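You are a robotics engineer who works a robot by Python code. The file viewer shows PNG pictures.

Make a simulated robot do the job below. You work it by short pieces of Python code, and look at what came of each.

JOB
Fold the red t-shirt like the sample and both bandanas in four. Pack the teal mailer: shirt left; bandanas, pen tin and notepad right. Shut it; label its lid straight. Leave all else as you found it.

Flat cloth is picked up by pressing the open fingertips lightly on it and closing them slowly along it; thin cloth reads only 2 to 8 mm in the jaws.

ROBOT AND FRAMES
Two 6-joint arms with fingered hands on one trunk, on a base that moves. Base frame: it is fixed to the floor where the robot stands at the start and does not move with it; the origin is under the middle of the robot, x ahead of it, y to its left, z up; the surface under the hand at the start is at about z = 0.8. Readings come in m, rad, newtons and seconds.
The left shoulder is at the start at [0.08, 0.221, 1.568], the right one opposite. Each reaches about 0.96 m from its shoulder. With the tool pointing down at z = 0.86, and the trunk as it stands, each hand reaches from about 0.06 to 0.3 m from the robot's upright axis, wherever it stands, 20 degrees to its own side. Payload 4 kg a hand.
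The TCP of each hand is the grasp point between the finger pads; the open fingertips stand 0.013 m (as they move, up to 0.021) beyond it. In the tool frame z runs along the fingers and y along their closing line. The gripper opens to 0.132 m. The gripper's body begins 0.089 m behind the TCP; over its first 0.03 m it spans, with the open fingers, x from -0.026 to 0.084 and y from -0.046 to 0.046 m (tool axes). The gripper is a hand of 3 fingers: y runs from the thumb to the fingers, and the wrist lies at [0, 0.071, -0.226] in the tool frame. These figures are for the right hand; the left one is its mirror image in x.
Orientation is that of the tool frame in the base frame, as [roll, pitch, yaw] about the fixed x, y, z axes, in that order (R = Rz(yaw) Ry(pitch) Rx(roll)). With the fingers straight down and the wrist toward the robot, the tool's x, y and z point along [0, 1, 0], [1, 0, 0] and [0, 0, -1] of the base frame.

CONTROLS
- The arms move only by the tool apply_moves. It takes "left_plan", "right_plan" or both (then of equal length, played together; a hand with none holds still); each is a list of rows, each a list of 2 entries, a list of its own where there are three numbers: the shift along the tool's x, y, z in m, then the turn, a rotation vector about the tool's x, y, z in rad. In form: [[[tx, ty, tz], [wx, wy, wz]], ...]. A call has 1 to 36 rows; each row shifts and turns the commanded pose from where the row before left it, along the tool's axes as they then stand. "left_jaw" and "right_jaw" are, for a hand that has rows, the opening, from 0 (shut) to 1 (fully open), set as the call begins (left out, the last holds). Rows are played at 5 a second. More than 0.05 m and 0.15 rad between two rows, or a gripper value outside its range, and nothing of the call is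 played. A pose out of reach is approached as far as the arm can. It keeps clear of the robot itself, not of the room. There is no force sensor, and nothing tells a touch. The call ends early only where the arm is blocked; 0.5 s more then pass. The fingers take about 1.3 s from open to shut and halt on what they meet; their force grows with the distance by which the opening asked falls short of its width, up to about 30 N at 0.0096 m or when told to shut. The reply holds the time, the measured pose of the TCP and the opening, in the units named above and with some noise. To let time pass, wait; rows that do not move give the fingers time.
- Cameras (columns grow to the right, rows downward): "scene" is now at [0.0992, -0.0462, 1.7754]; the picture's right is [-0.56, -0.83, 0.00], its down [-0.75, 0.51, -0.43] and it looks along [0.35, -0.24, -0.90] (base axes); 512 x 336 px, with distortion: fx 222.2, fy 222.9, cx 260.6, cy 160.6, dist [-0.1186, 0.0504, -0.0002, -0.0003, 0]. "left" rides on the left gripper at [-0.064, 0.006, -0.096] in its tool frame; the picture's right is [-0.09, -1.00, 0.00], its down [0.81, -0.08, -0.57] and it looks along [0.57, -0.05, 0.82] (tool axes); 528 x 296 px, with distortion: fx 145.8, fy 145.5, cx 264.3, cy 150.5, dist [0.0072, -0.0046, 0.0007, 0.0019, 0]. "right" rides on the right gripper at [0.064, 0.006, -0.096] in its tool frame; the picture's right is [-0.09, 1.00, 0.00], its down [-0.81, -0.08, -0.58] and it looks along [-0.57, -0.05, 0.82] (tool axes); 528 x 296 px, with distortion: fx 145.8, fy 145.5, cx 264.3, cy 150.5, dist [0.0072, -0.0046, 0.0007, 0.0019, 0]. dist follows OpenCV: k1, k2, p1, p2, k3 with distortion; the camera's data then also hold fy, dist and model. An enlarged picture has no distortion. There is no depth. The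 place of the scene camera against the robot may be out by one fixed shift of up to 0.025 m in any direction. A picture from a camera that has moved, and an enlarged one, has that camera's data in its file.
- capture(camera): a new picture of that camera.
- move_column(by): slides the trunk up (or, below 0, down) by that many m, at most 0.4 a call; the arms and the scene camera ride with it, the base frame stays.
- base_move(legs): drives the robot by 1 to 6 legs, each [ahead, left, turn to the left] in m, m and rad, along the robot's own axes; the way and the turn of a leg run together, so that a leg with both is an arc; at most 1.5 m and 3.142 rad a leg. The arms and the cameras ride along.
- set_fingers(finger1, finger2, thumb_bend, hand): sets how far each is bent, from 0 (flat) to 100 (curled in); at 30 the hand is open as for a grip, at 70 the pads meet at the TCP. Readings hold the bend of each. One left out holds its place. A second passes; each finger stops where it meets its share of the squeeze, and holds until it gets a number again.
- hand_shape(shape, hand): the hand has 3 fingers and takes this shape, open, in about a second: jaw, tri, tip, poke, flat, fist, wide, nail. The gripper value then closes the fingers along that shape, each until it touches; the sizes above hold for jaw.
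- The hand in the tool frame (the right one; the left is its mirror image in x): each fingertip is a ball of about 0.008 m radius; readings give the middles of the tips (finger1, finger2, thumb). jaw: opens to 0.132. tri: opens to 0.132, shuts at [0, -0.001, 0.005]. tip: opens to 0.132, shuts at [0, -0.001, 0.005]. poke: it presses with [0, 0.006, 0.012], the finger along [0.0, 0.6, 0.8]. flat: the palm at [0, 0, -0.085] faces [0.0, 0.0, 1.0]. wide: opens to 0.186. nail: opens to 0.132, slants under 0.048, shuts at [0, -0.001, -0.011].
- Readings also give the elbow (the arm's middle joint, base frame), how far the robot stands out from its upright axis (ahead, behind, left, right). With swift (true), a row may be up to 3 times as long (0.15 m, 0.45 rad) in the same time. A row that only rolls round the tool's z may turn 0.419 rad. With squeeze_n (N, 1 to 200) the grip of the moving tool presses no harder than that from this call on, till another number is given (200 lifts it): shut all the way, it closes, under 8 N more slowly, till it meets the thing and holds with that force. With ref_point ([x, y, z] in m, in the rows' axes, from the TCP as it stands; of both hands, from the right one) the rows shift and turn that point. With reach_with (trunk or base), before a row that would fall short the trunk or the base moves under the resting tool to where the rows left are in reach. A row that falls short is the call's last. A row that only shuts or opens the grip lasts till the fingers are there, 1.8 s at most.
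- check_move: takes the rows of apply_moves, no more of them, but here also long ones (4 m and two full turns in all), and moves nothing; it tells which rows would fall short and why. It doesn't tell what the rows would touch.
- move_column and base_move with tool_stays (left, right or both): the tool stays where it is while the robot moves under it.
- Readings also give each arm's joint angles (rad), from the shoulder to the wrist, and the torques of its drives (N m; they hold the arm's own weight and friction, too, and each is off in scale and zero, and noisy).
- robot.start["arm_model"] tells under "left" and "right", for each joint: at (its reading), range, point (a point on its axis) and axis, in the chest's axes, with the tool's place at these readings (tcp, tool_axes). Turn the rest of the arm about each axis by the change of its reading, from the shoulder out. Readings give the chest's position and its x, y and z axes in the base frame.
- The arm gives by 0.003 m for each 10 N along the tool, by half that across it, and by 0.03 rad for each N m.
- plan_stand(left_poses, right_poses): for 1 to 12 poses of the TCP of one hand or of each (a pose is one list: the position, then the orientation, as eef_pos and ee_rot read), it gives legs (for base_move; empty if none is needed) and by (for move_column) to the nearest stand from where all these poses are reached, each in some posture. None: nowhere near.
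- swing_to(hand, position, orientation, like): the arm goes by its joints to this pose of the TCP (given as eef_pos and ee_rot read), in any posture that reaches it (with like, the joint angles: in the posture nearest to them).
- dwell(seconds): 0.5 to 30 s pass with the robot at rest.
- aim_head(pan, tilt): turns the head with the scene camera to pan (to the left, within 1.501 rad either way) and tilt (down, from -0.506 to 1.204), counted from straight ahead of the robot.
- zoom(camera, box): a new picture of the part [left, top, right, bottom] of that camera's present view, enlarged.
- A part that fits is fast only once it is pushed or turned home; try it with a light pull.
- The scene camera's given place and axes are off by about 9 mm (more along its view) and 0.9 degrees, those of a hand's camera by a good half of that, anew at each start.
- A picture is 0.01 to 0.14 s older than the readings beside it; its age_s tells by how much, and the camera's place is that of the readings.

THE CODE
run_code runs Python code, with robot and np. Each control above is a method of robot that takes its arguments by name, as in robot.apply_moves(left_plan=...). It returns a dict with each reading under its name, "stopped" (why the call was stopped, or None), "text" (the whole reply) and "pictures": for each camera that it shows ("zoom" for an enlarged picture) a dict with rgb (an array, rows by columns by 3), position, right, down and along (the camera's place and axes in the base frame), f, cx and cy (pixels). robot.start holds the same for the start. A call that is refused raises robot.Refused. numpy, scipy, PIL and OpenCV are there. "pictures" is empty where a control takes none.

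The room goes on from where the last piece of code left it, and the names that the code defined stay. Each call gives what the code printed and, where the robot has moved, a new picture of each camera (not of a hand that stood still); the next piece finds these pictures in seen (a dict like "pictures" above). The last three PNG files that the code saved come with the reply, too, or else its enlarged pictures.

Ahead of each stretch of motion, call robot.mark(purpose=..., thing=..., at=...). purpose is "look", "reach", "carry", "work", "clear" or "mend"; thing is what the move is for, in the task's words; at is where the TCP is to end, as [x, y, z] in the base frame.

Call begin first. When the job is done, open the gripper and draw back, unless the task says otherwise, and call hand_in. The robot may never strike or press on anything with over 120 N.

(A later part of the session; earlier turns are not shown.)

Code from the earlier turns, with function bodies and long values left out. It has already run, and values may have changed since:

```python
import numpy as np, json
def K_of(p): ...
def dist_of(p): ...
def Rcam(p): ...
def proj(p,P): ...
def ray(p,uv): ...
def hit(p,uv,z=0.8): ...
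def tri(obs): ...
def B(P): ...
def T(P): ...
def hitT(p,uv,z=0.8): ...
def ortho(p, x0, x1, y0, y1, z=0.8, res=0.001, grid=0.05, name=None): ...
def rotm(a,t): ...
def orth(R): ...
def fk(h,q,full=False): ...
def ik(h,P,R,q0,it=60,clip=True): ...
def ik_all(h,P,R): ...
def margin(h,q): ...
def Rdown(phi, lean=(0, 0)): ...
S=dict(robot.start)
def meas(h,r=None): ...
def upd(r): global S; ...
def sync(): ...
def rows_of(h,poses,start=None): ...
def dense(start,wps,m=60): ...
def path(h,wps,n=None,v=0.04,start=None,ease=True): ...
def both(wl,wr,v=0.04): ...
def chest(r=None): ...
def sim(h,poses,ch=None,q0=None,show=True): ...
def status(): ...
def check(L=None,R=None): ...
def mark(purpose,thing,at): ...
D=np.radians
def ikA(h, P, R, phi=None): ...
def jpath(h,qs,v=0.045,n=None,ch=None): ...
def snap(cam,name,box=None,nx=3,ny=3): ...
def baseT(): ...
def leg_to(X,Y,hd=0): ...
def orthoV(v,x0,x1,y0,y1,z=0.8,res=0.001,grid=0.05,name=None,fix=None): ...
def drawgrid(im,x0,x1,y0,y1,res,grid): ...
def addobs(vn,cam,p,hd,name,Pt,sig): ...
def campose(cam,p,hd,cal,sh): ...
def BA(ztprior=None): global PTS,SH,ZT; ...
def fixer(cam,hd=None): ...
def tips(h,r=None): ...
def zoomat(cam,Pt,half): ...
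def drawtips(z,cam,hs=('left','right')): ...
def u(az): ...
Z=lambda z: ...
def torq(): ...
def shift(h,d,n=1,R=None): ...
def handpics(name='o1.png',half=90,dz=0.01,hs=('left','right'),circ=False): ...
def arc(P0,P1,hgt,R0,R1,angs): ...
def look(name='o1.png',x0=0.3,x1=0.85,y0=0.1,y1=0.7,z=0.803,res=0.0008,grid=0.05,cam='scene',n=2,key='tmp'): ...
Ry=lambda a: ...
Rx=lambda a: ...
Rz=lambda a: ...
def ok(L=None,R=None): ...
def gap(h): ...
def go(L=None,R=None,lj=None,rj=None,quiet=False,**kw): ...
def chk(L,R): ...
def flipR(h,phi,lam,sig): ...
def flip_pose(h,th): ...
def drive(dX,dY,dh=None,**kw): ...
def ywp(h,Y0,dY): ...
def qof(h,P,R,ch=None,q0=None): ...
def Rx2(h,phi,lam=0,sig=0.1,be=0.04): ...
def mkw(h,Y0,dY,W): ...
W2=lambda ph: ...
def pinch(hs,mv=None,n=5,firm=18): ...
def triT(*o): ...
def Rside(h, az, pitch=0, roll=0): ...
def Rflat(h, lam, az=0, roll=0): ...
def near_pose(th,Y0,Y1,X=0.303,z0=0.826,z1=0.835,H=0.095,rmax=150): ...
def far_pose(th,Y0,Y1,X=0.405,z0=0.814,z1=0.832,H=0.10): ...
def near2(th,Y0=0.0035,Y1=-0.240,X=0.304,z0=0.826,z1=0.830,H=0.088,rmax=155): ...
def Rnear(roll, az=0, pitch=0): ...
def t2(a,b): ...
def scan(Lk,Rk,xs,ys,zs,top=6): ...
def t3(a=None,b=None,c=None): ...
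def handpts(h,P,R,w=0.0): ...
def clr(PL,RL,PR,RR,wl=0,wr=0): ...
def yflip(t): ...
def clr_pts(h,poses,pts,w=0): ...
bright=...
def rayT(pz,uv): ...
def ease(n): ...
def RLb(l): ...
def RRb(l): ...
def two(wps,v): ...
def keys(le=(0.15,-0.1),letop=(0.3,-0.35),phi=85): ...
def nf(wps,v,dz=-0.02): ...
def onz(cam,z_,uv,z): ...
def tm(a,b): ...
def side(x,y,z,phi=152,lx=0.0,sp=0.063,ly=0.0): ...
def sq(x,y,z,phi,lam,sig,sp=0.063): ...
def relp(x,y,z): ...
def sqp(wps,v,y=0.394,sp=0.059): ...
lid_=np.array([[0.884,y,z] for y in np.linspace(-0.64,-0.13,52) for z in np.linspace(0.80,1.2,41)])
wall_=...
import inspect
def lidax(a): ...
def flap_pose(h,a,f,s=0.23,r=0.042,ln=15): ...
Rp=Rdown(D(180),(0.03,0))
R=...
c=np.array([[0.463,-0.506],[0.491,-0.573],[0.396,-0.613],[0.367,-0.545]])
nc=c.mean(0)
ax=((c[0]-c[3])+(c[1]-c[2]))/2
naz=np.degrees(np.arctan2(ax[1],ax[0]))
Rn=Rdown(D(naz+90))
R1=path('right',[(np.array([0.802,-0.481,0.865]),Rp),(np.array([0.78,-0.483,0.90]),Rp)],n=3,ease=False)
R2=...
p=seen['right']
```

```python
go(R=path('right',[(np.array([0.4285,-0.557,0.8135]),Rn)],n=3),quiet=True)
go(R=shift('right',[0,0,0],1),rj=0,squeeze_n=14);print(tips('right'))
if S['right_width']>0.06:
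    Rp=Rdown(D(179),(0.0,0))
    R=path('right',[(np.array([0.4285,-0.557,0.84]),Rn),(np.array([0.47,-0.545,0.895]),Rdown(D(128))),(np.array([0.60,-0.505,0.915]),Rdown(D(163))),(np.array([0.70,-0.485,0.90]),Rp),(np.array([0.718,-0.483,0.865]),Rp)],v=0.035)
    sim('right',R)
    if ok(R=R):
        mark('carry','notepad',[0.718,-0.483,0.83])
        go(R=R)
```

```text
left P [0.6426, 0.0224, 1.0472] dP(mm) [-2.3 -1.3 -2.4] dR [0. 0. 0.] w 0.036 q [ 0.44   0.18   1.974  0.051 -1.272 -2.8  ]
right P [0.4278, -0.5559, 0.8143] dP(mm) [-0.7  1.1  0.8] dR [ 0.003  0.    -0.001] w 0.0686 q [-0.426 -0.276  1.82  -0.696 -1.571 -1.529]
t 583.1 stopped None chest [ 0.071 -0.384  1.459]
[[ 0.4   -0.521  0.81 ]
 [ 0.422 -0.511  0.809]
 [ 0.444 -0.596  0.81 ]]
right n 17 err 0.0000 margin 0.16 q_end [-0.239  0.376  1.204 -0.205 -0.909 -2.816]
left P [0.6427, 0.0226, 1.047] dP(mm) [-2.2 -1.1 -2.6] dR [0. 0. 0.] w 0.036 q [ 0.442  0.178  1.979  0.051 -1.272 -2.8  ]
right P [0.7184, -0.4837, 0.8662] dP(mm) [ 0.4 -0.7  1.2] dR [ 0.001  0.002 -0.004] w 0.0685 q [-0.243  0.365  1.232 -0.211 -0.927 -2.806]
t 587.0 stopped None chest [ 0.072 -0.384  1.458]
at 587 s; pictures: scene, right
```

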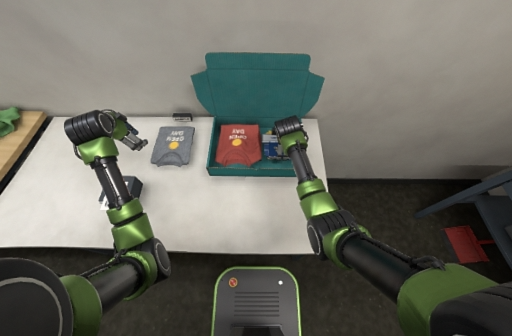

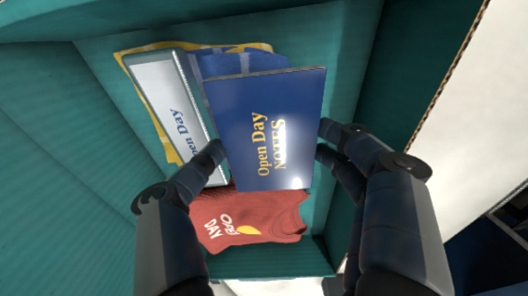

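```python
go(R=path('right',[(np.array([0.719,-0.483,0.829]),Rp)],n=3),quiet=True)
mark('clear','notepad',[0.72,-0.50,0.93])
go(R=path('right',[(np.array([0.719,-0.483,0.829]),Rp)],n=2,ease=False),rj=0.081/0.132,quiet=True)
R=path('right',[(np.array([0.718,-0.483,0.865]),Rp),(np.array([0.716,-0.50,0.91]),Rdown(D(175),(0.05,0))),(np.array([0.72,-0.56,0.97]),Rdown(D(165),(0.15,0.1)))],v=0.035)
if ok(R=R):go(R=R)
look('a.png',0.60,0.92,-0.62,-0.16,0.83,res=0.0005,grid=0.02)
```

```text
left P [0.6425, 0.0222, 1.0473] dP(mm) [-2.3 -1.4 -2.3] dR [0. 0. 0.] w 0.036 q [ 0.442  0.178  1.977  0.051 -1.272 -2.8  ]
right P [0.7194, -0.559, 0.9698] dP(mm) [-0.6  1.  -0.2] dR [ 0.    -0.003  0.002] w 0.0808 q [-0.091  0.264  1.649 -0.18  -1.103 -2.728]
t 591.1 stopped None chest [ 0.073 -0.384  1.459]
at 591 s; pictures: scene, right, a.png
```

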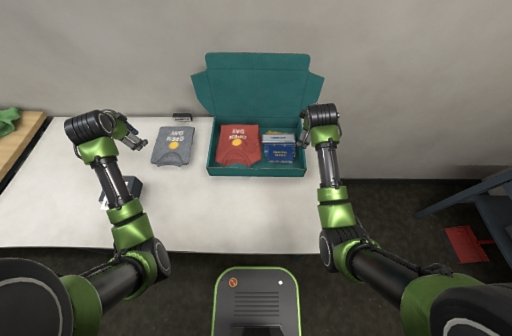

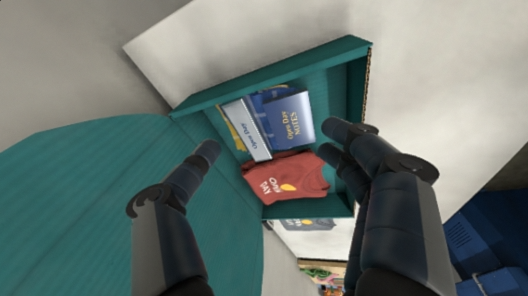

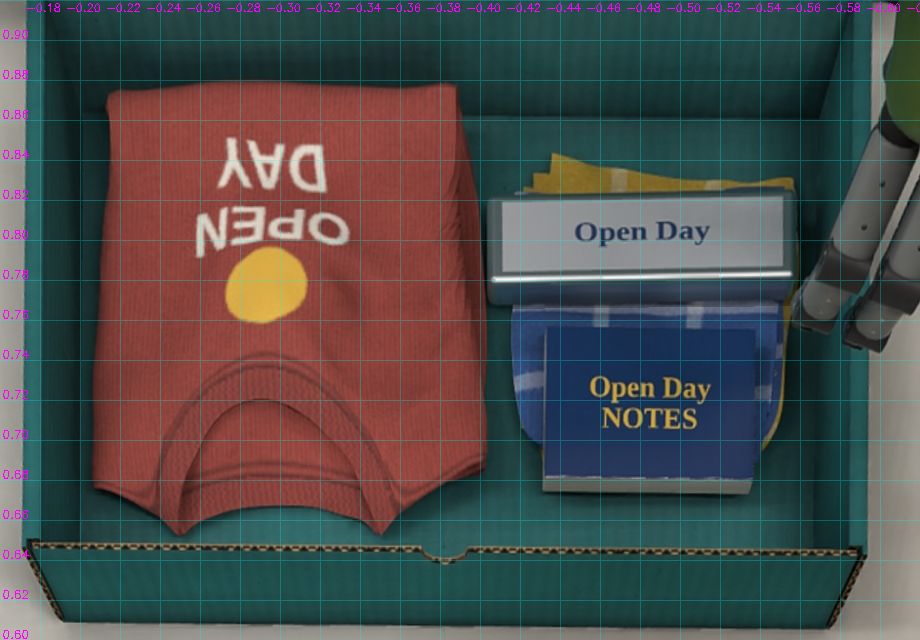

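```python
zs=robot.zoom(camera='scene',box=[178,40,338,190])['pictures']['zoom']
bright(zs,'a.png',1.5)
print(zs['rgb'].shape)
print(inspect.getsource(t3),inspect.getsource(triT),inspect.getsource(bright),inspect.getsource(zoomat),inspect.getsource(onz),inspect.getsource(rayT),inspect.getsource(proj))
```

```text
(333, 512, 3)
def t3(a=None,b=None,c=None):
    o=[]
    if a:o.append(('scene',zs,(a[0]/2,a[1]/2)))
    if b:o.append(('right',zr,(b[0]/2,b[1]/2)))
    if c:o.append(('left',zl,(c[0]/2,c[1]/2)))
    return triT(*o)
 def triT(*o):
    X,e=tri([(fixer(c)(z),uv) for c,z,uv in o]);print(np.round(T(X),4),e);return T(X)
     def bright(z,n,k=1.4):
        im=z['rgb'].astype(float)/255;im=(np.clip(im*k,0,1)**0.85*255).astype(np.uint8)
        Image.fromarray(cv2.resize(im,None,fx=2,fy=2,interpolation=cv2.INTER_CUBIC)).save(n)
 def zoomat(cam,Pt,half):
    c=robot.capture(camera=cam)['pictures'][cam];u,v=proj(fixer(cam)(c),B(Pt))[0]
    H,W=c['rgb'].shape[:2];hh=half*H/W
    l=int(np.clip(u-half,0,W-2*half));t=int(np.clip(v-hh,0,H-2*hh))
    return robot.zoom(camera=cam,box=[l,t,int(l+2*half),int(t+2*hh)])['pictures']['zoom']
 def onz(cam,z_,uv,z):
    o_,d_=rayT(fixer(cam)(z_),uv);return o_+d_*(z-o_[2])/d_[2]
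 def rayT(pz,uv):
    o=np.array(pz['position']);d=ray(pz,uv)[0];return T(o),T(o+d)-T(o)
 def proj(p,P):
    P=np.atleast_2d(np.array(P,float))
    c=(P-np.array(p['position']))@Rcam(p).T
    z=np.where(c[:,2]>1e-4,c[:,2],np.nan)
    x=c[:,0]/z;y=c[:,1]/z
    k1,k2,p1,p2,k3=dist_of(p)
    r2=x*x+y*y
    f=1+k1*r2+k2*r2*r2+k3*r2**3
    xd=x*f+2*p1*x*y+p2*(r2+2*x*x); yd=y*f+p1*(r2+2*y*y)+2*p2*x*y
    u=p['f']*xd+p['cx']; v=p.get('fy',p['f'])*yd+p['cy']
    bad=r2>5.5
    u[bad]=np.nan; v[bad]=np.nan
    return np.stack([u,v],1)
at 591 s; pictures: a.png
```

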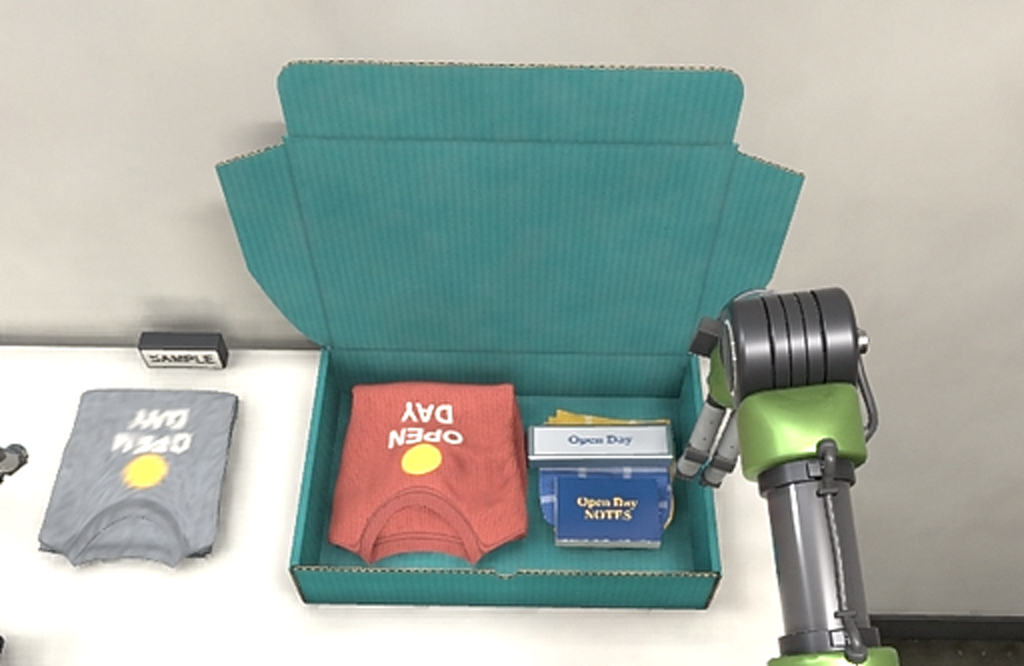

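```python
def onx(cam,z_,uv,x):
    o_,d_=rayT(fixer(cam)(z_),uv);return o_+d_*(x-o_[0])/d_[0]
for nm,uv in dict(Lout=(216,166),Lcre=(284,143),Rcre=(737,150),Rout=(804,176),Lh=(329,347),Rh=(694,354),tuckL=(300,62),tuckR=(724,69),creaseL=(290,138),creaseR=(730,144),Lround=(250,272)).items():
    print(nm,np.round(onx('scene',zs,(uv[0]/2,uv[1]/2),0.885),4))
for nm,uv in dict(FL=(291,568),FR=(720,575),BL=(323,346),BR=(699,354),notch=(506,572)).items():
    print(nm,np.round(onz('scene',zs,(uv[0]/2,uv[1]/2),0.872),4))
zl=robot.zoom(camera='left',box=[130,80,390,296])['pictures']['zoom'];bright(zl,'b.png',2.0)
zr=robot.zoom(camera='right',box=[0,20,400,296])['pictures']['zoom'];bright(zr,'c.png',1.5)
```

```text
Lout [ 0.885 -0.136  1.106]
Lcre [ 0.885 -0.198  1.13 ]
Rcre [ 0.885 -0.573  1.128]
Rout [ 0.885 -0.636  1.103]
Lh [ 0.885 -0.194  0.879]
Rh [ 0.885 -0.581  0.874]
tuckL [ 0.885 -0.225  1.202]
tuckR [ 0.885 -0.548  1.201]
creaseL [ 0.885 -0.204  1.135]
creaseR [ 0.885 -0.566  1.134]
Lround [ 0.885 -0.136  0.985]
FL [ 0.625 -0.184  0.872]
FR [ 0.621 -0.582  0.872]
BL [ 0.893 -0.186  0.872]
BR [ 0.886 -0.586  0.872]
notch [ 0.622 -0.383  0.872]
at 591 s; pictures: b.png, c.png
```

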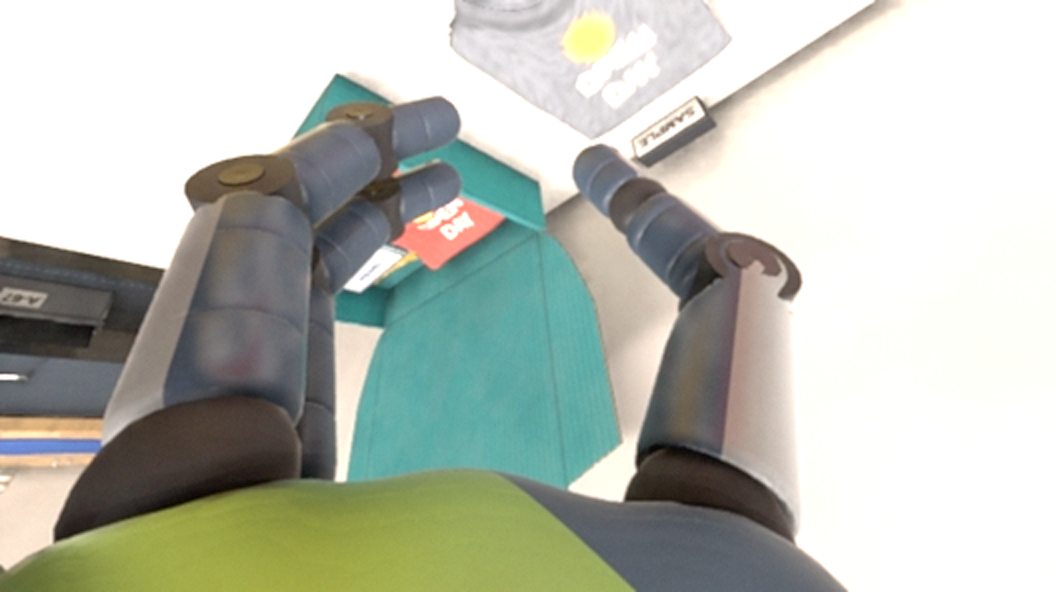

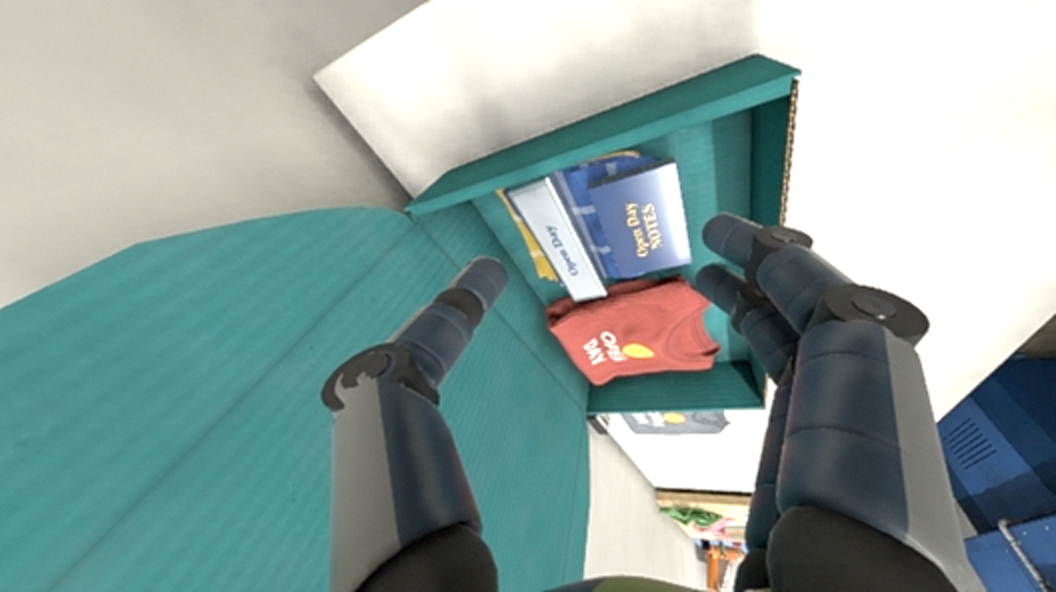

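```python
t3((216,166),None,(621,440))
t3((284,143),None,(567,488))
t3((323,346),(588,413),(545,229))
t3((699,354),(408,210),None)
t3((720,575),(800,73),None)
t3((291,568),(764,407),None)
print(onx('right',zr,(135/2,243/2),0.883))
print(onx('right',zr,(100/2,545/2),0.883))
print(wall_.min(0),wall_.max(0),lid_.min(0),lid_.max(0))
```

```text
[ 0.892 -0.133  1.102] [array([-0.4, -0.6]), array([-0.5, -0.5])]
[ 0.889 -0.196  1.128] [array([-0.5, -0.8]), array([-0.6, -0.7])]
[ 0.889 -0.185  0.873] [array([-0.8,  0.9]), array([-1.3,  0.8]), array([-1.1, -0.7])]
[ 0.878 -0.584  0.879] [array([-0.3,  0.8]), array([-1.3,  0.3])]
[ 0.619 -0.581  0.875] [array([-0.1, -0. ]), array([ 0.1, -0.2])]
[ 0.625 -0.185  0.871] [array([0.1, 0.3]), array([-0.2,  0.1])]
[ 0.883 -0.635  0.985]
[ 0.883 -0.57   1.064]
[ 0.625 -0.585  0.872] [ 0.885 -0.185  0.872] [ 0.884 -0.64   0.8  ] [ 0.884 -0.13   1.2  ]
at 591 s; pictures: none, as the robot has not moved
```

```python
z2=robot.zoom(camera='scene',box=[320,150,440,220])['pictures']['zoom'];bright(z2,'a.png',2.5)
print(onz('right',zr,(315/2,77/2),0.799))
OB=np.array([0.8865,-0.3855,0.872]);RB=Rz(D(-0.7))
def lidax(a):
    a=D(a);return RB@np.array([-np.cos(a),0,np.sin(a)]),RB@np.array([-np.sin(a),0,-np.cos(a)])
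def flap_pose(h,a,f,s=0.226,r=0.042,ln=15,tw=0,fw=0,off=0):
    sg=1 if h=='left' else -1
    e,n=lidax(a);o=RB@np.array([0,sg,0.])
    d=np.cos(D(f))*o+np.sin(D(f))*n
    m=-np.sin(D(f))*o+np.cos(D(f))*n
    P=OB+0.185*o+s*e+r*d+off*m
    z=-(np.cos(D(ln))*e+np.sin(D(ln))*d);y=m;x=np.cross(y,z)
    R=np.array([x,y,z]).T
    R=rotm(np.cross(z,-m),D(fw))@R      # fingers tip toward the flap's outer side
    R=rotm(sg*e,D(tw))@R                # twist ahead of the fold
    return P,R
for h in ('left','right'):
  for tw in (10,15,20,25):
    for fw in (0,15):
        P,R=flap_pose(h,90,0,tw=tw,fw=fw);a,ra=handpts(h,P,R,0.024)
        print(h,tw,fw,np.round(P,3),qof(h,P,R),'maxX %.3f'%(a[:,0]+ra).max())
```

```text
[ 0.941 -0.682  0.799]
left 10 0 [ 0.889 -0.159  1.098] [ 0.075  0.929  0.9    0.156 -1.108 -2.975] maxX 0.944
left 10 15 [ 0.889 -0.159  1.098] [ 0.055  0.72   1.221  0.071 -0.961 -2.907] maxX 0.931
left 15 0 [ 0.889 -0.159  1.098] [ 0.064  0.912  0.933  0.083 -1.113 -2.868] maxX 0.942
left 15 15 [ 0.889 -0.159  1.098] [ 0.036  0.712  1.236 -0.037 -0.966 -2.787] maxX 0.930
left 20 0 [ 0.889 -0.159  1.098] [ 0.053  0.899  0.96   0.009 -1.121 -2.763] maxX 0.940
left 20 15 [ 0.889 -0.159  1.098] [ 0.017  0.708  1.243 -0.144 -0.978 -2.667] maxX 0.928
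left 25 0 [ 0.889 -0.159  1.098] [ 0.042  0.888  0.98  -0.064 -1.134 -2.658] maxX 0.938
left 25 15 [ 0.889 -0.159  1.098] [-0.003  0.708  1.244 -0.248 -0.997 -2.551] maxX 0.926
right 10 0 [ 0.884 -0.612  1.098] [ 0.081  0.906  0.943  0.146 -1.125 -2.954] maxX 0.938
right 10 15 [ 0.884 -0.612  1.098] [ 0.06   0.704  1.249  0.056 -0.971 -2.885] maxX 0.925
right 15 0 [ 0.884 -0.612  1.098] [ 0.071  0.89   0.973  0.074 -1.13  -2.849] maxX 0.936
right 15 15 [ 0.884 -0.612  1.098] [ 0.041  0.696  1.263 -0.052 -0.977 -2.766] maxX 0.924
right 20 0 [ 0.884 -0.612  1.098] [ 0.06   0.878  0.998  0.    -1.138 -2.745] maxX 0.934
right 20 15 [ 0.884 -0.612  1.098] [ 0.021  0.693  1.269 -0.158 -0.991 -2.648] maxX 0.922
right 25 0 [ 0.884 -0.612  1.098] [ 0.048  0.868  1.016 -0.072 -1.151 -2.642] maxX 0.931
right 25 15 [ 0.884 -0.612  1.098] [ 0.001  0.693  1.269 -0.261 -1.011 -2.533] maxX 0.919
at 591 s; pictures: a.png
```

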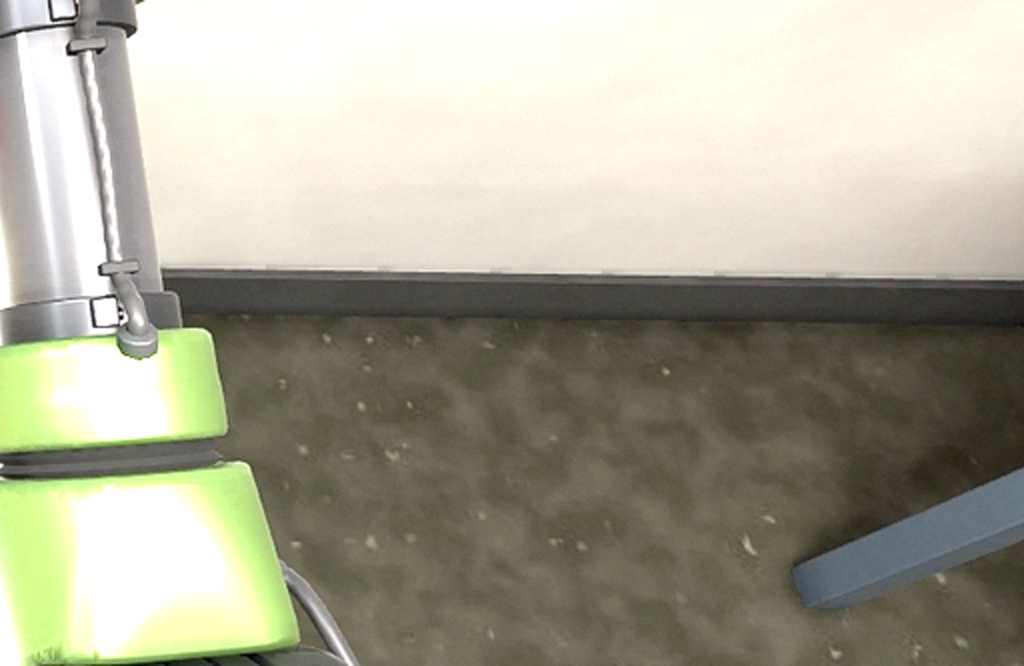

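```python
print(onz('scene',z2,(250,159),0.0))
def lidpts(a,tk=0):
    e,n=lidax(a);o=RB@np.array([0,1,0.]);pts=[]
    for y in np.linspace(-0.185,0.185,38):
        for s in np.linspace(0,0.263,27):pts.append(OB+y*o+s*e)
        for t in np.linspace(0,0.066,8):pts.append(OB+y*o+0.263*e+t*(np.cos(D(tk))*e+np.sin(D(tk))*n))
    return np.array(pts)
def boxpts():
    pts=[]
    for z in (0,-0.02,-0.04,-0.06):
        for t in np.linspace(0,1,41):
            pts+=[[-0.264,-0.2+0.4*t,z],[-0.264*t,0.2,z],[-0.264*t,-0.2,z],[-0.264*t,0.192,z],[-0.264*t,-0.192,z]]
    return OB+np.array(pts)@RB.T
bx_=boxpts()
for ln in (10,15,20):
  print('ln',ln)
  for a,f,fw in [(90,12,12),(89,40,10),(85,70,5),(78,95,0),(60,98,0),(45,98,0),(35,98,0),(28,98,0),(24,98,0)]:
    P,R=flap_pose('right',a,f,ln=ln,fw=fw);p_,r_=handpts('right',P,R,0.003)
    print(a,f,np.round(P,3),np.round(qof('right',P,R),2),'lid',clr_pts('right',[(P,R)],lidpts(a),0.003),'box',clr_pts('right',[(P,R)],bx_,0.024),'minz %.3f'%(p_[:,2]-r_).min())
```

```text
[ 0.942 -1.421  0.   ]
ln 10
90 12 [ 0.875 -0.611  1.098] [ 0.03  0.72  1.25 -0.05 -1.05 -2.86] lid 0.019 box 0.206 minz 1.078
89 40 [ 0.853 -0.602  1.097] [-0.07  0.7   1.3  -0.51 -1.24 -2.3 ] lid 0.019 box 0.204 minz 1.077
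85 70 [ 0.825 -0.584  1.094] [-0.15  0.71  1.28 -0.75 -1.56 -1.81] lid 0.018 box 0.2 minz 1.073
78 95 [ 0.796 -0.566  1.084] [-0.19  0.65  1.36 -0.78 -1.8  -1.4 ] lid 0.016 box 0.195 minz 1.064
60 98 [ 0.735 -0.563  1.047] [-0.25  0.29  1.73 -0.84 -1.64 -1.13] lid 0.016 box 0.157 minz 1.025
45 98 [ 0.695 -0.562  1.002] [-0.31  0.03  1.81 -0.95 -1.39 -0.78] lid 0.016 box 0.113 minz 0.979
35 98 [ 0.675 -0.562  0.968] [-0.35 -0.08  1.73 -1.1  -1.22 -0.45] lid 0.016 box 0.08 minz 0.931
28 98 [ 0.665 -0.562  0.941] [-0.37 -0.12  1.62 -1.25 -1.14 -0.18] lid 0.016 box 0.054 minz 0.891
24 98 [ 0.661 -0.562  0.926] [-0.38 -0.12  1.53 -1.34 -1.11 -0.01] lid 0.016 box 0.039 minz 0.867
ln 15
90 12 [ 0.875 -0.611  1.098] [ 0.06  0.71  1.26  0.04 -1.03 -2.85] lid 0.018 box 0.205 minz 1.077
89 40 [ 0.853 -0.602  1.097] [-0.05  0.66  1.36 -0.45 -1.21 -2.27] lid 0.018 box 0.203 minz 1.076
85 70 [ 0.825 -0.584  1.094] [-0.15  0.65  1.36 -0.73 -1.51 -1.77] lid 0.019 box 0.199 minz 1.072
78 95 [ 0.796 -0.566  1.084] [-0.2   0.59  1.43 -0.8  -1.75 -1.36] lid 0.017 box 0.194 minz 1.063
60 98 [ 0.735 -0.563  1.047] [-0.27  0.24  1.75 -0.87 -1.58 -1.05] lid 0.016 box 0.156 minz 1.024
45 98 [ 0.695 -0.562  1.002] [-0.33  0.    1.79 -1.01 -1.33 -0.67] lid 0.016 box 0.113 minz 0.977
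35 98 [ 0.675 -0.562  0.968] [-0.36 -0.1   1.69 -1.19 -1.19 -0.31] lid 0.016 box 0.074 minz 0.921
28 98 [ 0.665 -0.562  0.941] [-0.38 -0.12  1.56 -1.35 -1.13 -0.03] lid 0.016 box 0.054 minz 0.880
24 98 [ 0.661 -0.562  0.926] [-0.39 -0.12  1.47 -1.45 -1.12  0.14] lid 0.016 box 0.039 minz 0.857
ln 20
90 12 [ 0.875 -0.611  1.098] [ 0.09  0.7   1.26  0.12 -1.01 -2.85] lid 0.018 box 0.204 minz 1.076
89 40 [ 0.853 -0.602  1.097] [-0.03  0.62  1.41 -0.39 -1.17 -2.24] lid 0.018 box 0.202 minz 1.075
85 70 [ 0.825 -0.584  1.094] [-0.14  0.6   1.44 -0.72 -1.46 -1.73] lid 0.019 box 0.199 minz 1.072
78 95 [ 0.796 -0.566  1.084] [-0.21  0.54  1.49 -0.82 -1.69 -1.3 ] lid 0.017 box 0.193 minz 1.062
60 98 [ 0.735 -0.563  1.047] [-0.28  0.2   1.77 -0.91 -1.51 -0.96] lid 0.016 box 0.156 minz 1.024
45 98 [ 0.695 -0.562  1.002] [-0.34 -0.02  1.77 -1.09 -1.28 -0.54] lid 0.016 box 0.103 minz 0.966
35 98 [ 0.675 -0.562  0.968] [-0.38 -0.1   1.64 -1.28 -1.17 -0.17] lid 0.016 box 0.065 minz 0.910
28 98 [ 0.665 -0.562  0.941] [-0.4  -0.11  1.5  -1.44 -1.14  0.12] lid 0.016 box 0.048 minz 0.870
24 98 [ 0.661 -0.562  0.926] [-0.4  -0.1   1.39 -1.54 -1.14  0.3 ] lid 0.016 box 0.039 minz 0.847
at 591 s; pictures: none, as the robot has not moved
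```

```python
LN=12
def app(h):
    return [flap_pose(h,90,0,s=0.262,r=0.06,ln=LN,tw=15,fw=14,off=0.09),flap_pose(h,90,0,s=0.278,r=0.052,ln=LN,tw=13,fw=12,off=0.03),flap_pose(h,90,0,s=0.272,r=0.048,ln=LN,tw=12,fw=12,off=0.004),flap_pose(h,90,0,s=0.262,r=0.047,ln=LN,tw=12,fw=12)]
L,R=both(app('left'),app('right'),v=0.04)
def flappts(h,a,f):
    sg=1 if h=='left' else -1;e,n=lidax(a);o=RB@np.array([0,sg,0.]);d=np.cos(D(f))*o+np.sin(D(f))*n
    return np.array([OB+0.185*o+r*d+s*e for r in np.linspace(0,0.066,12) for s in np.linspace(r*1.6,0.257-0.4*r,40)])
for h,K in(('left',L),('right',R)):
    sim(h,K);print(len(K),'lid',clr_pts(h,K,lidpts(90),0.03),'flap',clr_pts(h,K,flappts(h,90,0),0.03),'early',clr_pts(h,K[:4],np.vstack([lidpts(90),flappts(h,90,0)]),0.08))
if ok(L,R):
    mark('reach','mailer lid dust flaps',flap_pose('right',90,0)[0])
    go(L,R,lj=0.03/0.132,rj=0.03/0.132)
```

```text
left n 11 err 0.0000 margin 0.12 q_end [ 0.044  0.794  1.219  0.005 -1.089 -2.886]
11 lid 0.023 flap 0.009 early 0.144
right n 11 err 0.0000 margin 0.13 q_end [ 0.05   0.778  1.248 -0.008 -1.102 -2.867]
11 lid 0.023 flap 0.009 early 0.072
left P [0.8847, -0.155, 1.134] dP(mm) [-4.6 -1.5  0. ] dR [0.004 0.003 0.003] w 0.0286 q [ 0.047  0.771  1.276  0.003 -1.119 -2.889]
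right P [0.8858, -0.6171, 1.1338] dP(mm) [ 2.2  0.4 -0.2] dR [ 0.    -0.002 -0.003] w 0.0298 q [ 0.042  0.766  1.278 -0.019 -1.115 -2.859]
t 594.5 stopped None chest [ 0.073 -0.384  1.458]
at 595 s; pictures: scene, right, left
```

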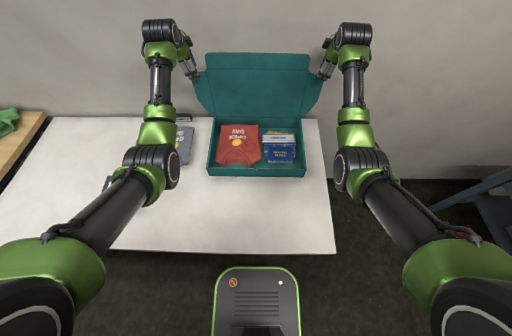

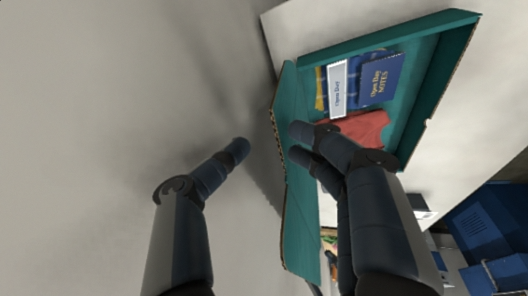

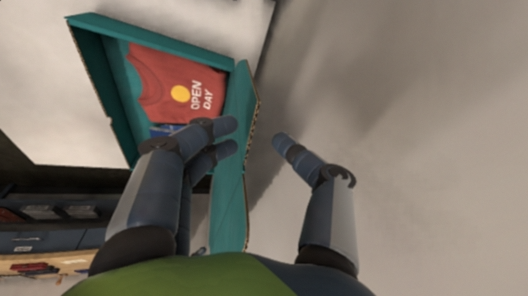

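```python
zr=robot.zoom(camera='right',box=[190,80,370,200])['pictures']['zoom'];bright(zr,'b.png',1.5)
zl=robot.zoom(camera='left',box=[170,70,350,190])['pictures']['zoom'];bright(zl,'c.png',2.0)
print(tips('right'),tips('left'))
```

```text
[[ 0.862 -0.622  1.122]
 [ 0.867 -0.598  1.126]
 [ 0.91  -0.623  1.135]] [[ 0.862 -0.15   1.122]
 [ 0.867 -0.172  1.126]
 [ 0.909 -0.149  1.135]]
at 595 s; pictures: b.png, c.png
```

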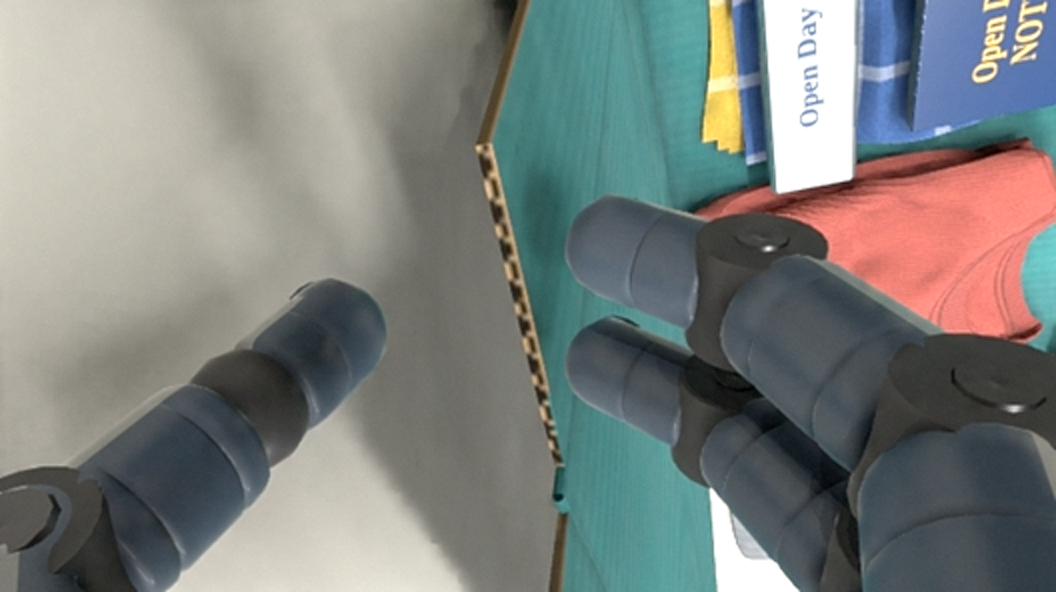

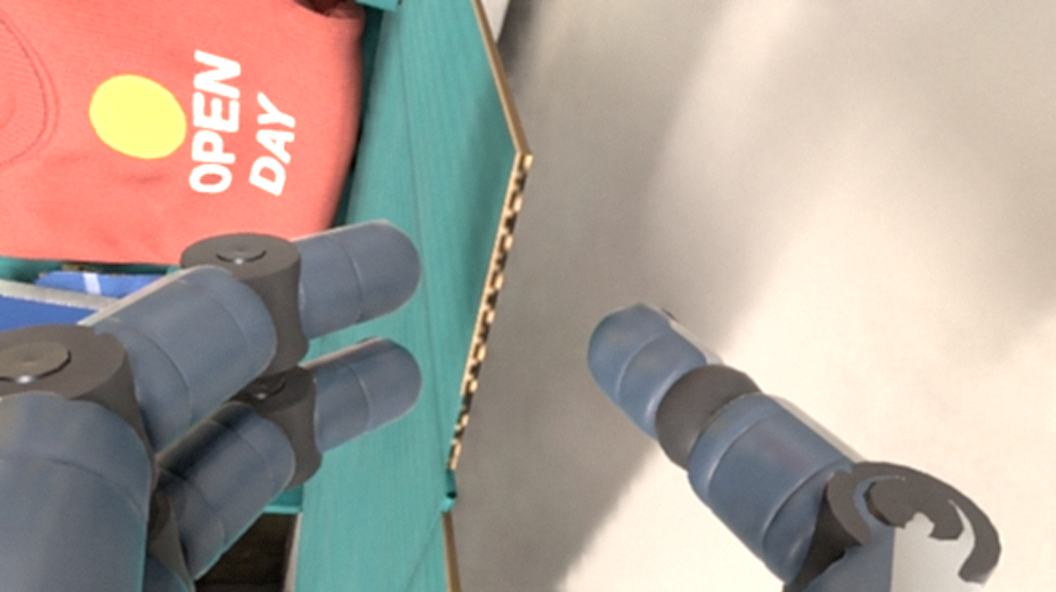

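```python
t3((804,176),(484,147),None)
t3((737,150),(559,465),None)
t3((216,166),None,(524,154))
t3((284,143),None,(451,470))
for h in('left','right'):print(h,flap_pose(h,90,0,s=0.23,r=0.066)[0],flap_pose(h,90,0,s=0.256,r=0.0)[0])
```

```text
[ 0.881 -0.634  1.107] [array([-0.2, -0.4]), array([ 1.2, -2.1])]
[ 0.883 -0.573  1.129] [array([0.1, 0.4]), array([-0.9,  1.1])]
[ 0.89  -0.133  1.101] [array([-0.3,  0.4]), array([1., 2.])]
[ 0.89  -0.197  1.126] [array([-0.1,  0.2]), array([0.5, 0.6])]
left [ 0.89  -0.135  1.102] [ 0.889 -0.201  1.128]
right [ 0.883 -0.636  1.102] [ 0.884 -0.57   1.128]
at 595 s; pictures: none, as the robot has not moved
```

```python
OFF={'left':np.array([0.003,0.001,0]),'right':np.array([-0.002,0,0.001])}
def fp(h,a,f,**k):
    k.setdefault('ln',LN);P,R=flap_pose(h,a,f,**k);return P+OFF[h],R
L,R=[path(h,[fp(h,90,0,s=0.226,r=0.042,tw=12,fw=12)],n=3) for h in('left','right')]
go(L,R,quiet=True)
L,R=[path(h,[fp(h,90,10,tw=2,fw=12)],n=4,ease=False) for h in('left','right')]
go(L,R,lj=0,rj=0,squeeze_n=14)
print(gap('left'),gap('right'))
```

```text
left P [0.8832, -0.1586, 1.0985] dP(mm) [-1.8 -0.5  0.5] dR [0.004 0.003 0.001] w 0.0 q [ 0.038  0.726  1.246 -0.003 -1.045 -2.88 ]
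right P [0.8738, -0.6124, 1.0993] dP(mm) [-0.6 -0.7  0.3] dR [ 0.    -0.002 -0.003] w 0.004 q [ 0.035  0.703  1.293 -0.026 -1.068 -2.848]
t 597.5 stopped None chest [ 0.073 -0.384  1.458]
[14.8 19.2] [22.3 22.3]
at 598 s; pictures: scene, right, left
```

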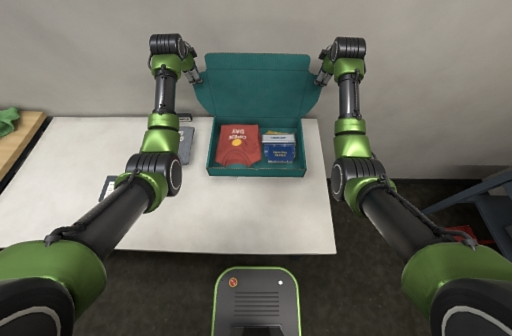

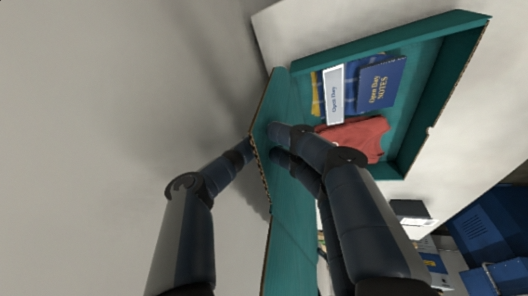

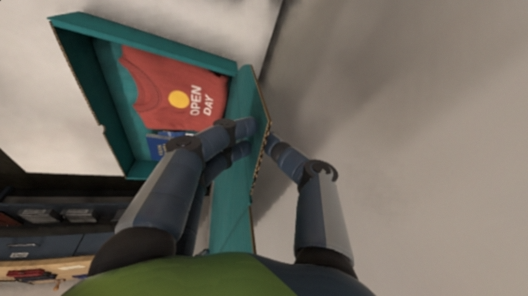

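```python
print(S['left_fingertips'],S['right_fingertips'])
zr=robot.zoom(camera='right',box=[190,80,370,200])['pictures']['zoom'];bright(zr,'b.png',1.5)
zl=robot.zoom(camera='left',box=[170,70,350,190])['pictures']['zoom'];bright(zl,'c.png',2.0)
```

```text
[[-0.0123, 0.0048, 0.0053], [0.0117, 0.0092, 0.0063], [-0.0003, -0.01, 0.0041]] [[0.0122, 0.006, 0.0058], [-0.0118, 0.006, 0.0066], [-0.0001, -0.0163, 0.0042]]
at 598 s; pictures: b.png, c.png
```

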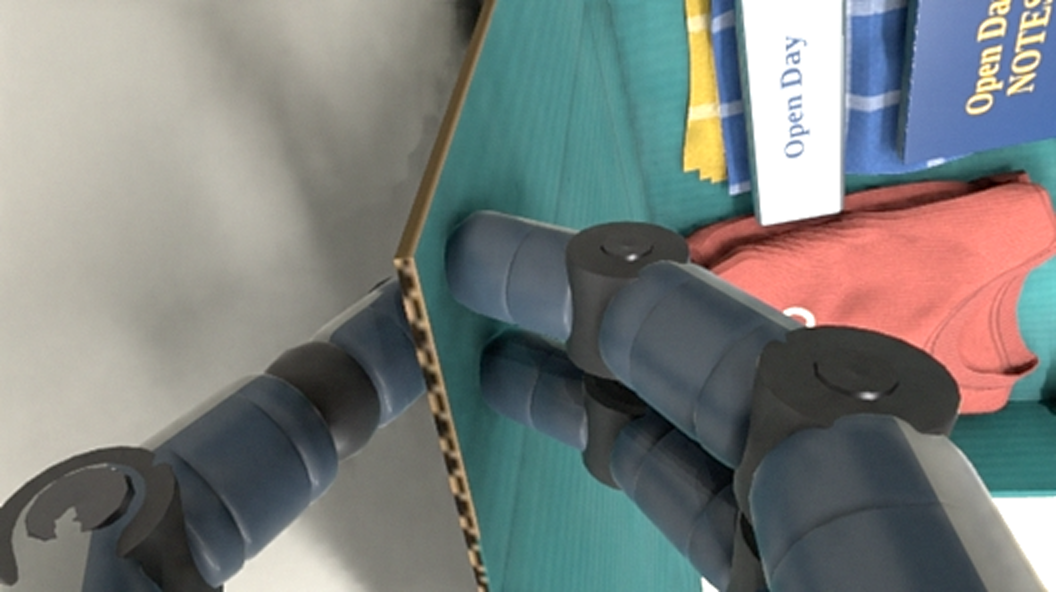

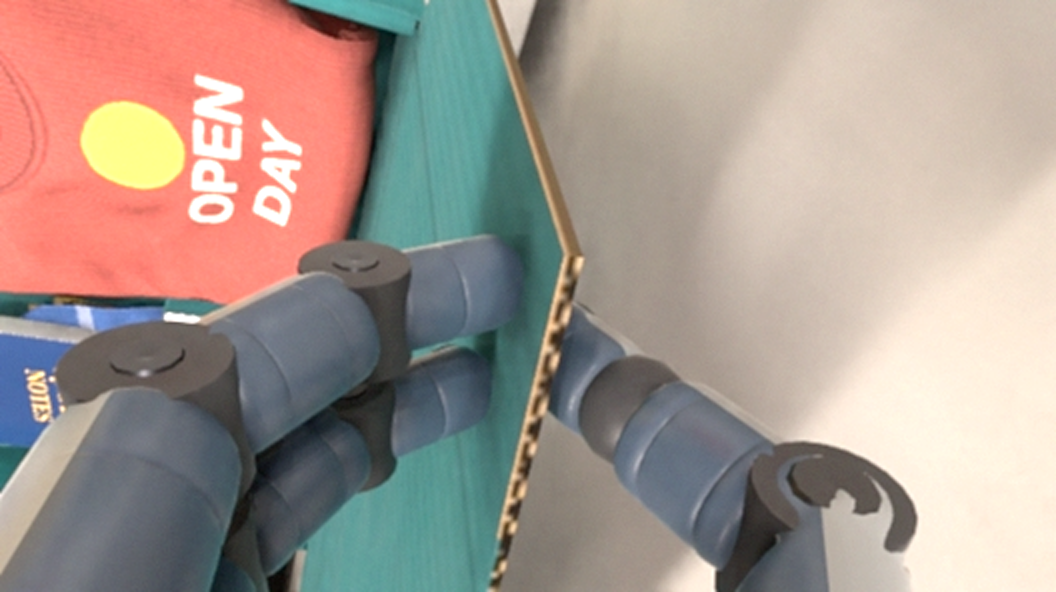

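```python
zs=robot.zoom(camera='scene',box=[178,40,338,190])['pictures']['zoom'];bright(zs,'a.png',1.5)
print(onz('right',zr,(404/2,262/2),1.107),onz('left',zl,(572/2,259/2),1.101))
r=upd(robot.dwell(seconds=0.5));print(S['left_fingertips'],S['right_fingertips']);status()
```

```text
[ 0.876 -0.635  1.107] [ 0.888 -0.135  1.101]
[[-0.0122, 0.0036, 0.0043], [0.0113, 0.0077, 0.0061], [0.0005, -0.01, 0.0037]] [[0.0128, 0.0028, 0.0026], [-0.0122, 0.0064, 0.0052], [0.0006, -0.0115, 0.0029]]
left P [0.8826, -0.1585, 1.098] dP(mm) [-2.4 -0.4  0. ] dR [ 0.003  0.004 -0.001] w 0.001 q [ 0.038  0.726  1.246  0.    -1.047 -2.882]
right P [0.8743, -0.6125, 1.099] dP(mm) [-0.2 -0.8  0. ] dR [-0.    -0.    -0.003] w 0.0034 q [ 0.035  0.703  1.292 -0.024 -1.068 -2.852]
t 598.5 stopped None chest [ 0.074 -0.384  1.458]
at 598 s; pictures: scene, a.png
```

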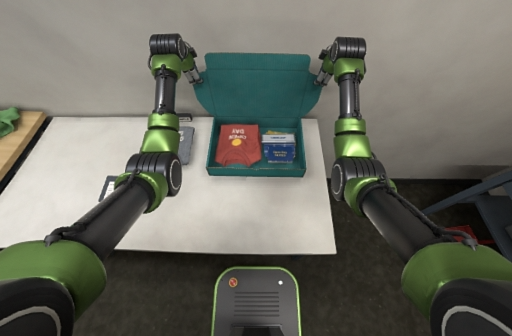

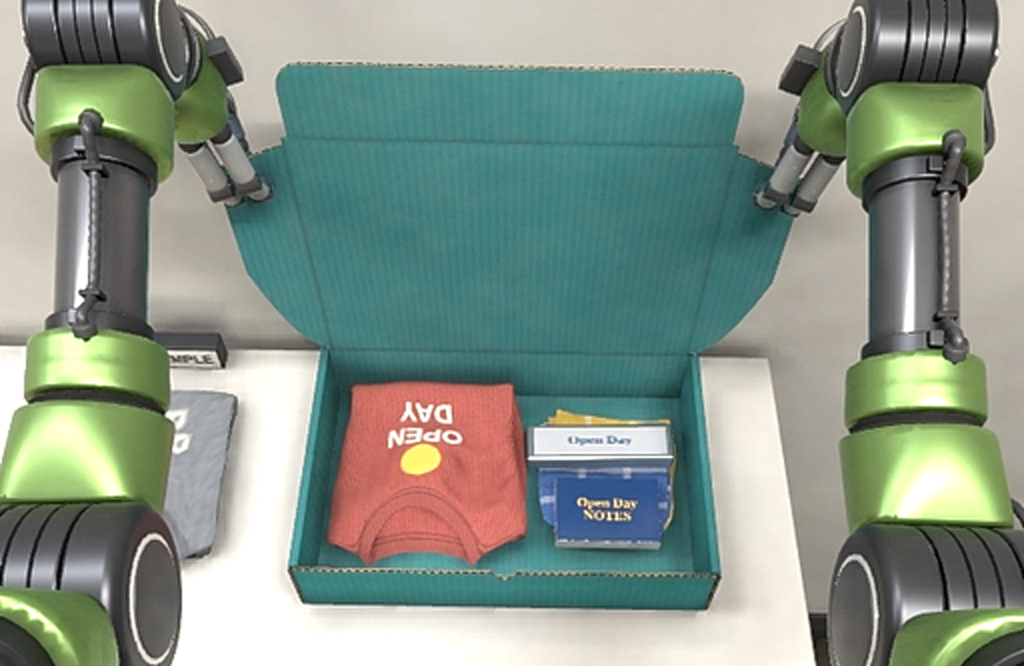

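```python
mark('work','mailer lid dust flaps',flap_pose('right',28,98)[0])
K=[(90,14,8),(90,20,9),(90,27,9),(90,34,8),(90,41,7)]
L,R=[[fp(h,a,f,tw=tw,fw=12-0.08*(f-10)) for a,f,tw in K] for h in('left','right')]
if ok(L,R):go(L,R,lj=0,rj=0,squeeze_n=25)
print(S['left_fingertips'],S['right_fingertips'])
zs=robot.zoom(camera='scene',box=[178,40,338,190])['pictures']['zoom'];bright(zs,'a.png',1.5)
```

```text
Traceback (most recent call last):
  File "code235", line 4, in <module>
    if ok(L,R):go(L,R,lj=0,rj=0,squeeze_n=25)
               ~~^^^^^^^^^^^^^^^^^^^^^^^^^^^^
  File "code38", line 8, in go
    r=upd(robot.apply_moves(**a))
          ~~~~~~~~~~~~~~~~~^^^^^
Refused: row 1 steps farther than a row can; nothing moved
at 598 s; pictures: scene
```

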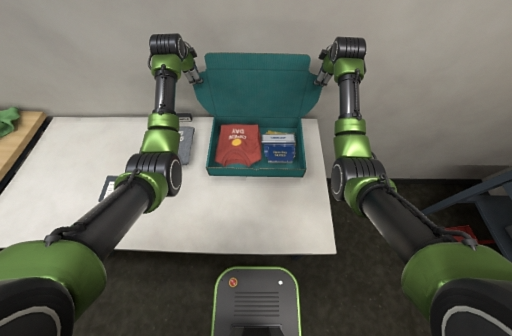

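```python
K=[(90,12,5),(90,16,8),(90,22,9),(90,28,9),(90,35,8),(90,42,7)]
L,R=[[fp(h,a,f,tw=tw,fw=12-0.08*(f-10)) for a,f,tw in K] for h in('left','right')]
if ok(L,R):go(L,R,lj=0,rj=0,squeeze_n=25)
print(S['left_fingertips'],S['right_fingertips'])
zs=robot.zoom(camera='scene',box=[178,40,338,190])['pictures']['zoom'];bright(zs,'a.png',1.5)
```

```text
left P [0.8621, -0.1682, 1.0953] dP(mm) [-1.9 -0.2 -2.7] dR [-0.003  0.004 -0.003] w 0.0013 q [-0.089  0.73   1.251 -0.579 -1.304 -2.161]
right P [0.8544, -0.6012, 1.0982] dP(mm) [ 0.7  0.1 -0.8] dR [0.001 0.001 0.004] w 0.0032 q [-0.096  0.712  1.292 -0.593 -1.333 -2.15 ]
t 600.2 stopped None chest [ 0.074 -0.384  1.458]
[[-0.012, 0.0034, 0.0046], [0.0126, 0.008, 0.0051], [-0.0006, -0.0092, 0.0026]] [[0.0125, 0.0004, 0.0028], [-0.0126, 0.0071, 0.0054], [0.0006, -0.0115, 0.0029]]
at 600 s; pictures: scene, right, left, a.png
```

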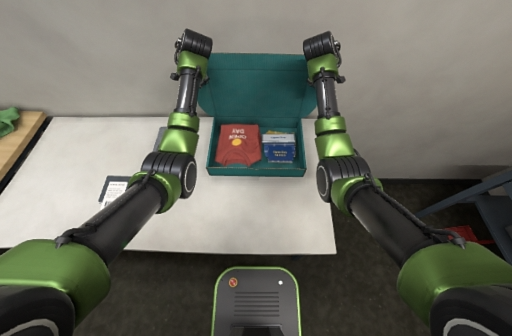

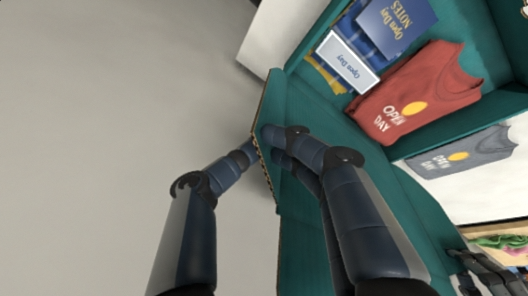

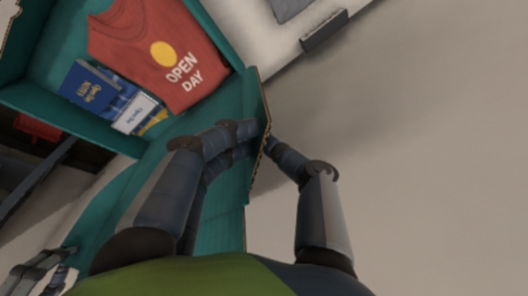

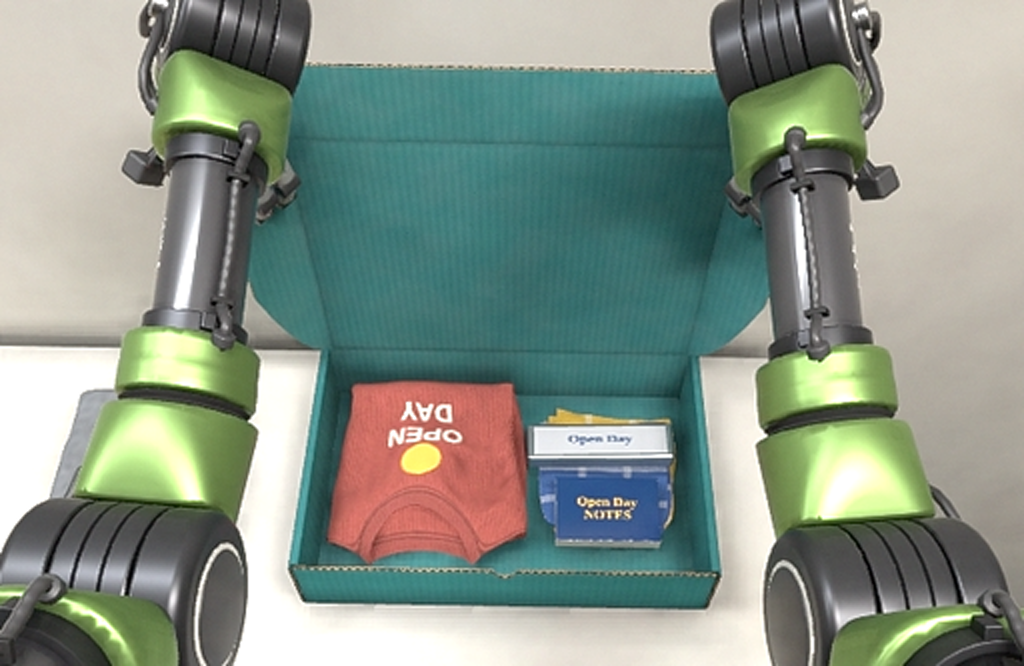

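```python
K=[(90,48,7),(89.5,55.5,7),(89,63,7),(88,70.5,6),(87,78,6),(85.5,85,6),(83.5,91.5,5),(80.5,97,5),(76,101,4),(70,103,4),(63,103,4),(57,103,4),(53,103,4)]
L,R=[[fp(h,a,f,tw=tw,fw=max(0,9.4*(100-f)/58)) for a,f,tw in K] for h in('left','right')]
for h,Q in(('left',L),('right',R)):
    rw=np.array(rows_of(h,Q));print(np.linalg.norm(rw[:,0],axis=1).max(),np.linalg.norm(rw[:,1],axis=1).max());sim(h,Q)
if ok(L,R):go(L,R)
print(S['left_fingertips'],S['right_fingertips'])
zs=robot.zoom(camera='scene',box=[178,40,338,190])['pictures']['zoom'];bright(zs,'a.png',1.5)
```

```text
0.028042681382236746 0.12888322948054362
left n 13 err 0.0000 margin 0.15 q_end [-0.289  0.189  1.766 -0.853 -1.593 -0.856]
0.02804268138223684 0.12888322948054362
right n 13 err 0.0000 margin 0.13 q_end [-0.298  0.174  1.788 -0.861 -1.62  -0.84 ]
left P [0.7206, -0.2081, 1.0286] dP(mm) [-2.4 -1.2  0.7] dR [ 0.003  0.003 -0.002] w 0.0018 q [-0.286  0.18   1.785 -0.855 -1.599 -0.866]
right P [0.7138, -0.5588, 1.0292] dP(mm) [0.2 0.2 0.3] dR [-0.001  0.    -0.003] w 0.0029 q [-0.307  0.173  1.794 -0.867 -1.632 -0.838]
t 603.7 stopped None chest [ 0.07  -0.384  1.459]
[[-0.0122, 0.0056, 0.0031], [0.0117, 0.0059, 0.0046], [-0.0001, -0.0084, 0.0029]] [[0.012, 0.0013, 0.0024], [-0.0119, 0.0033, 0.0048], [0.0006, -0.0115, 0.0029]]
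at 604 s; pictures: scene, right, left, a.png
```

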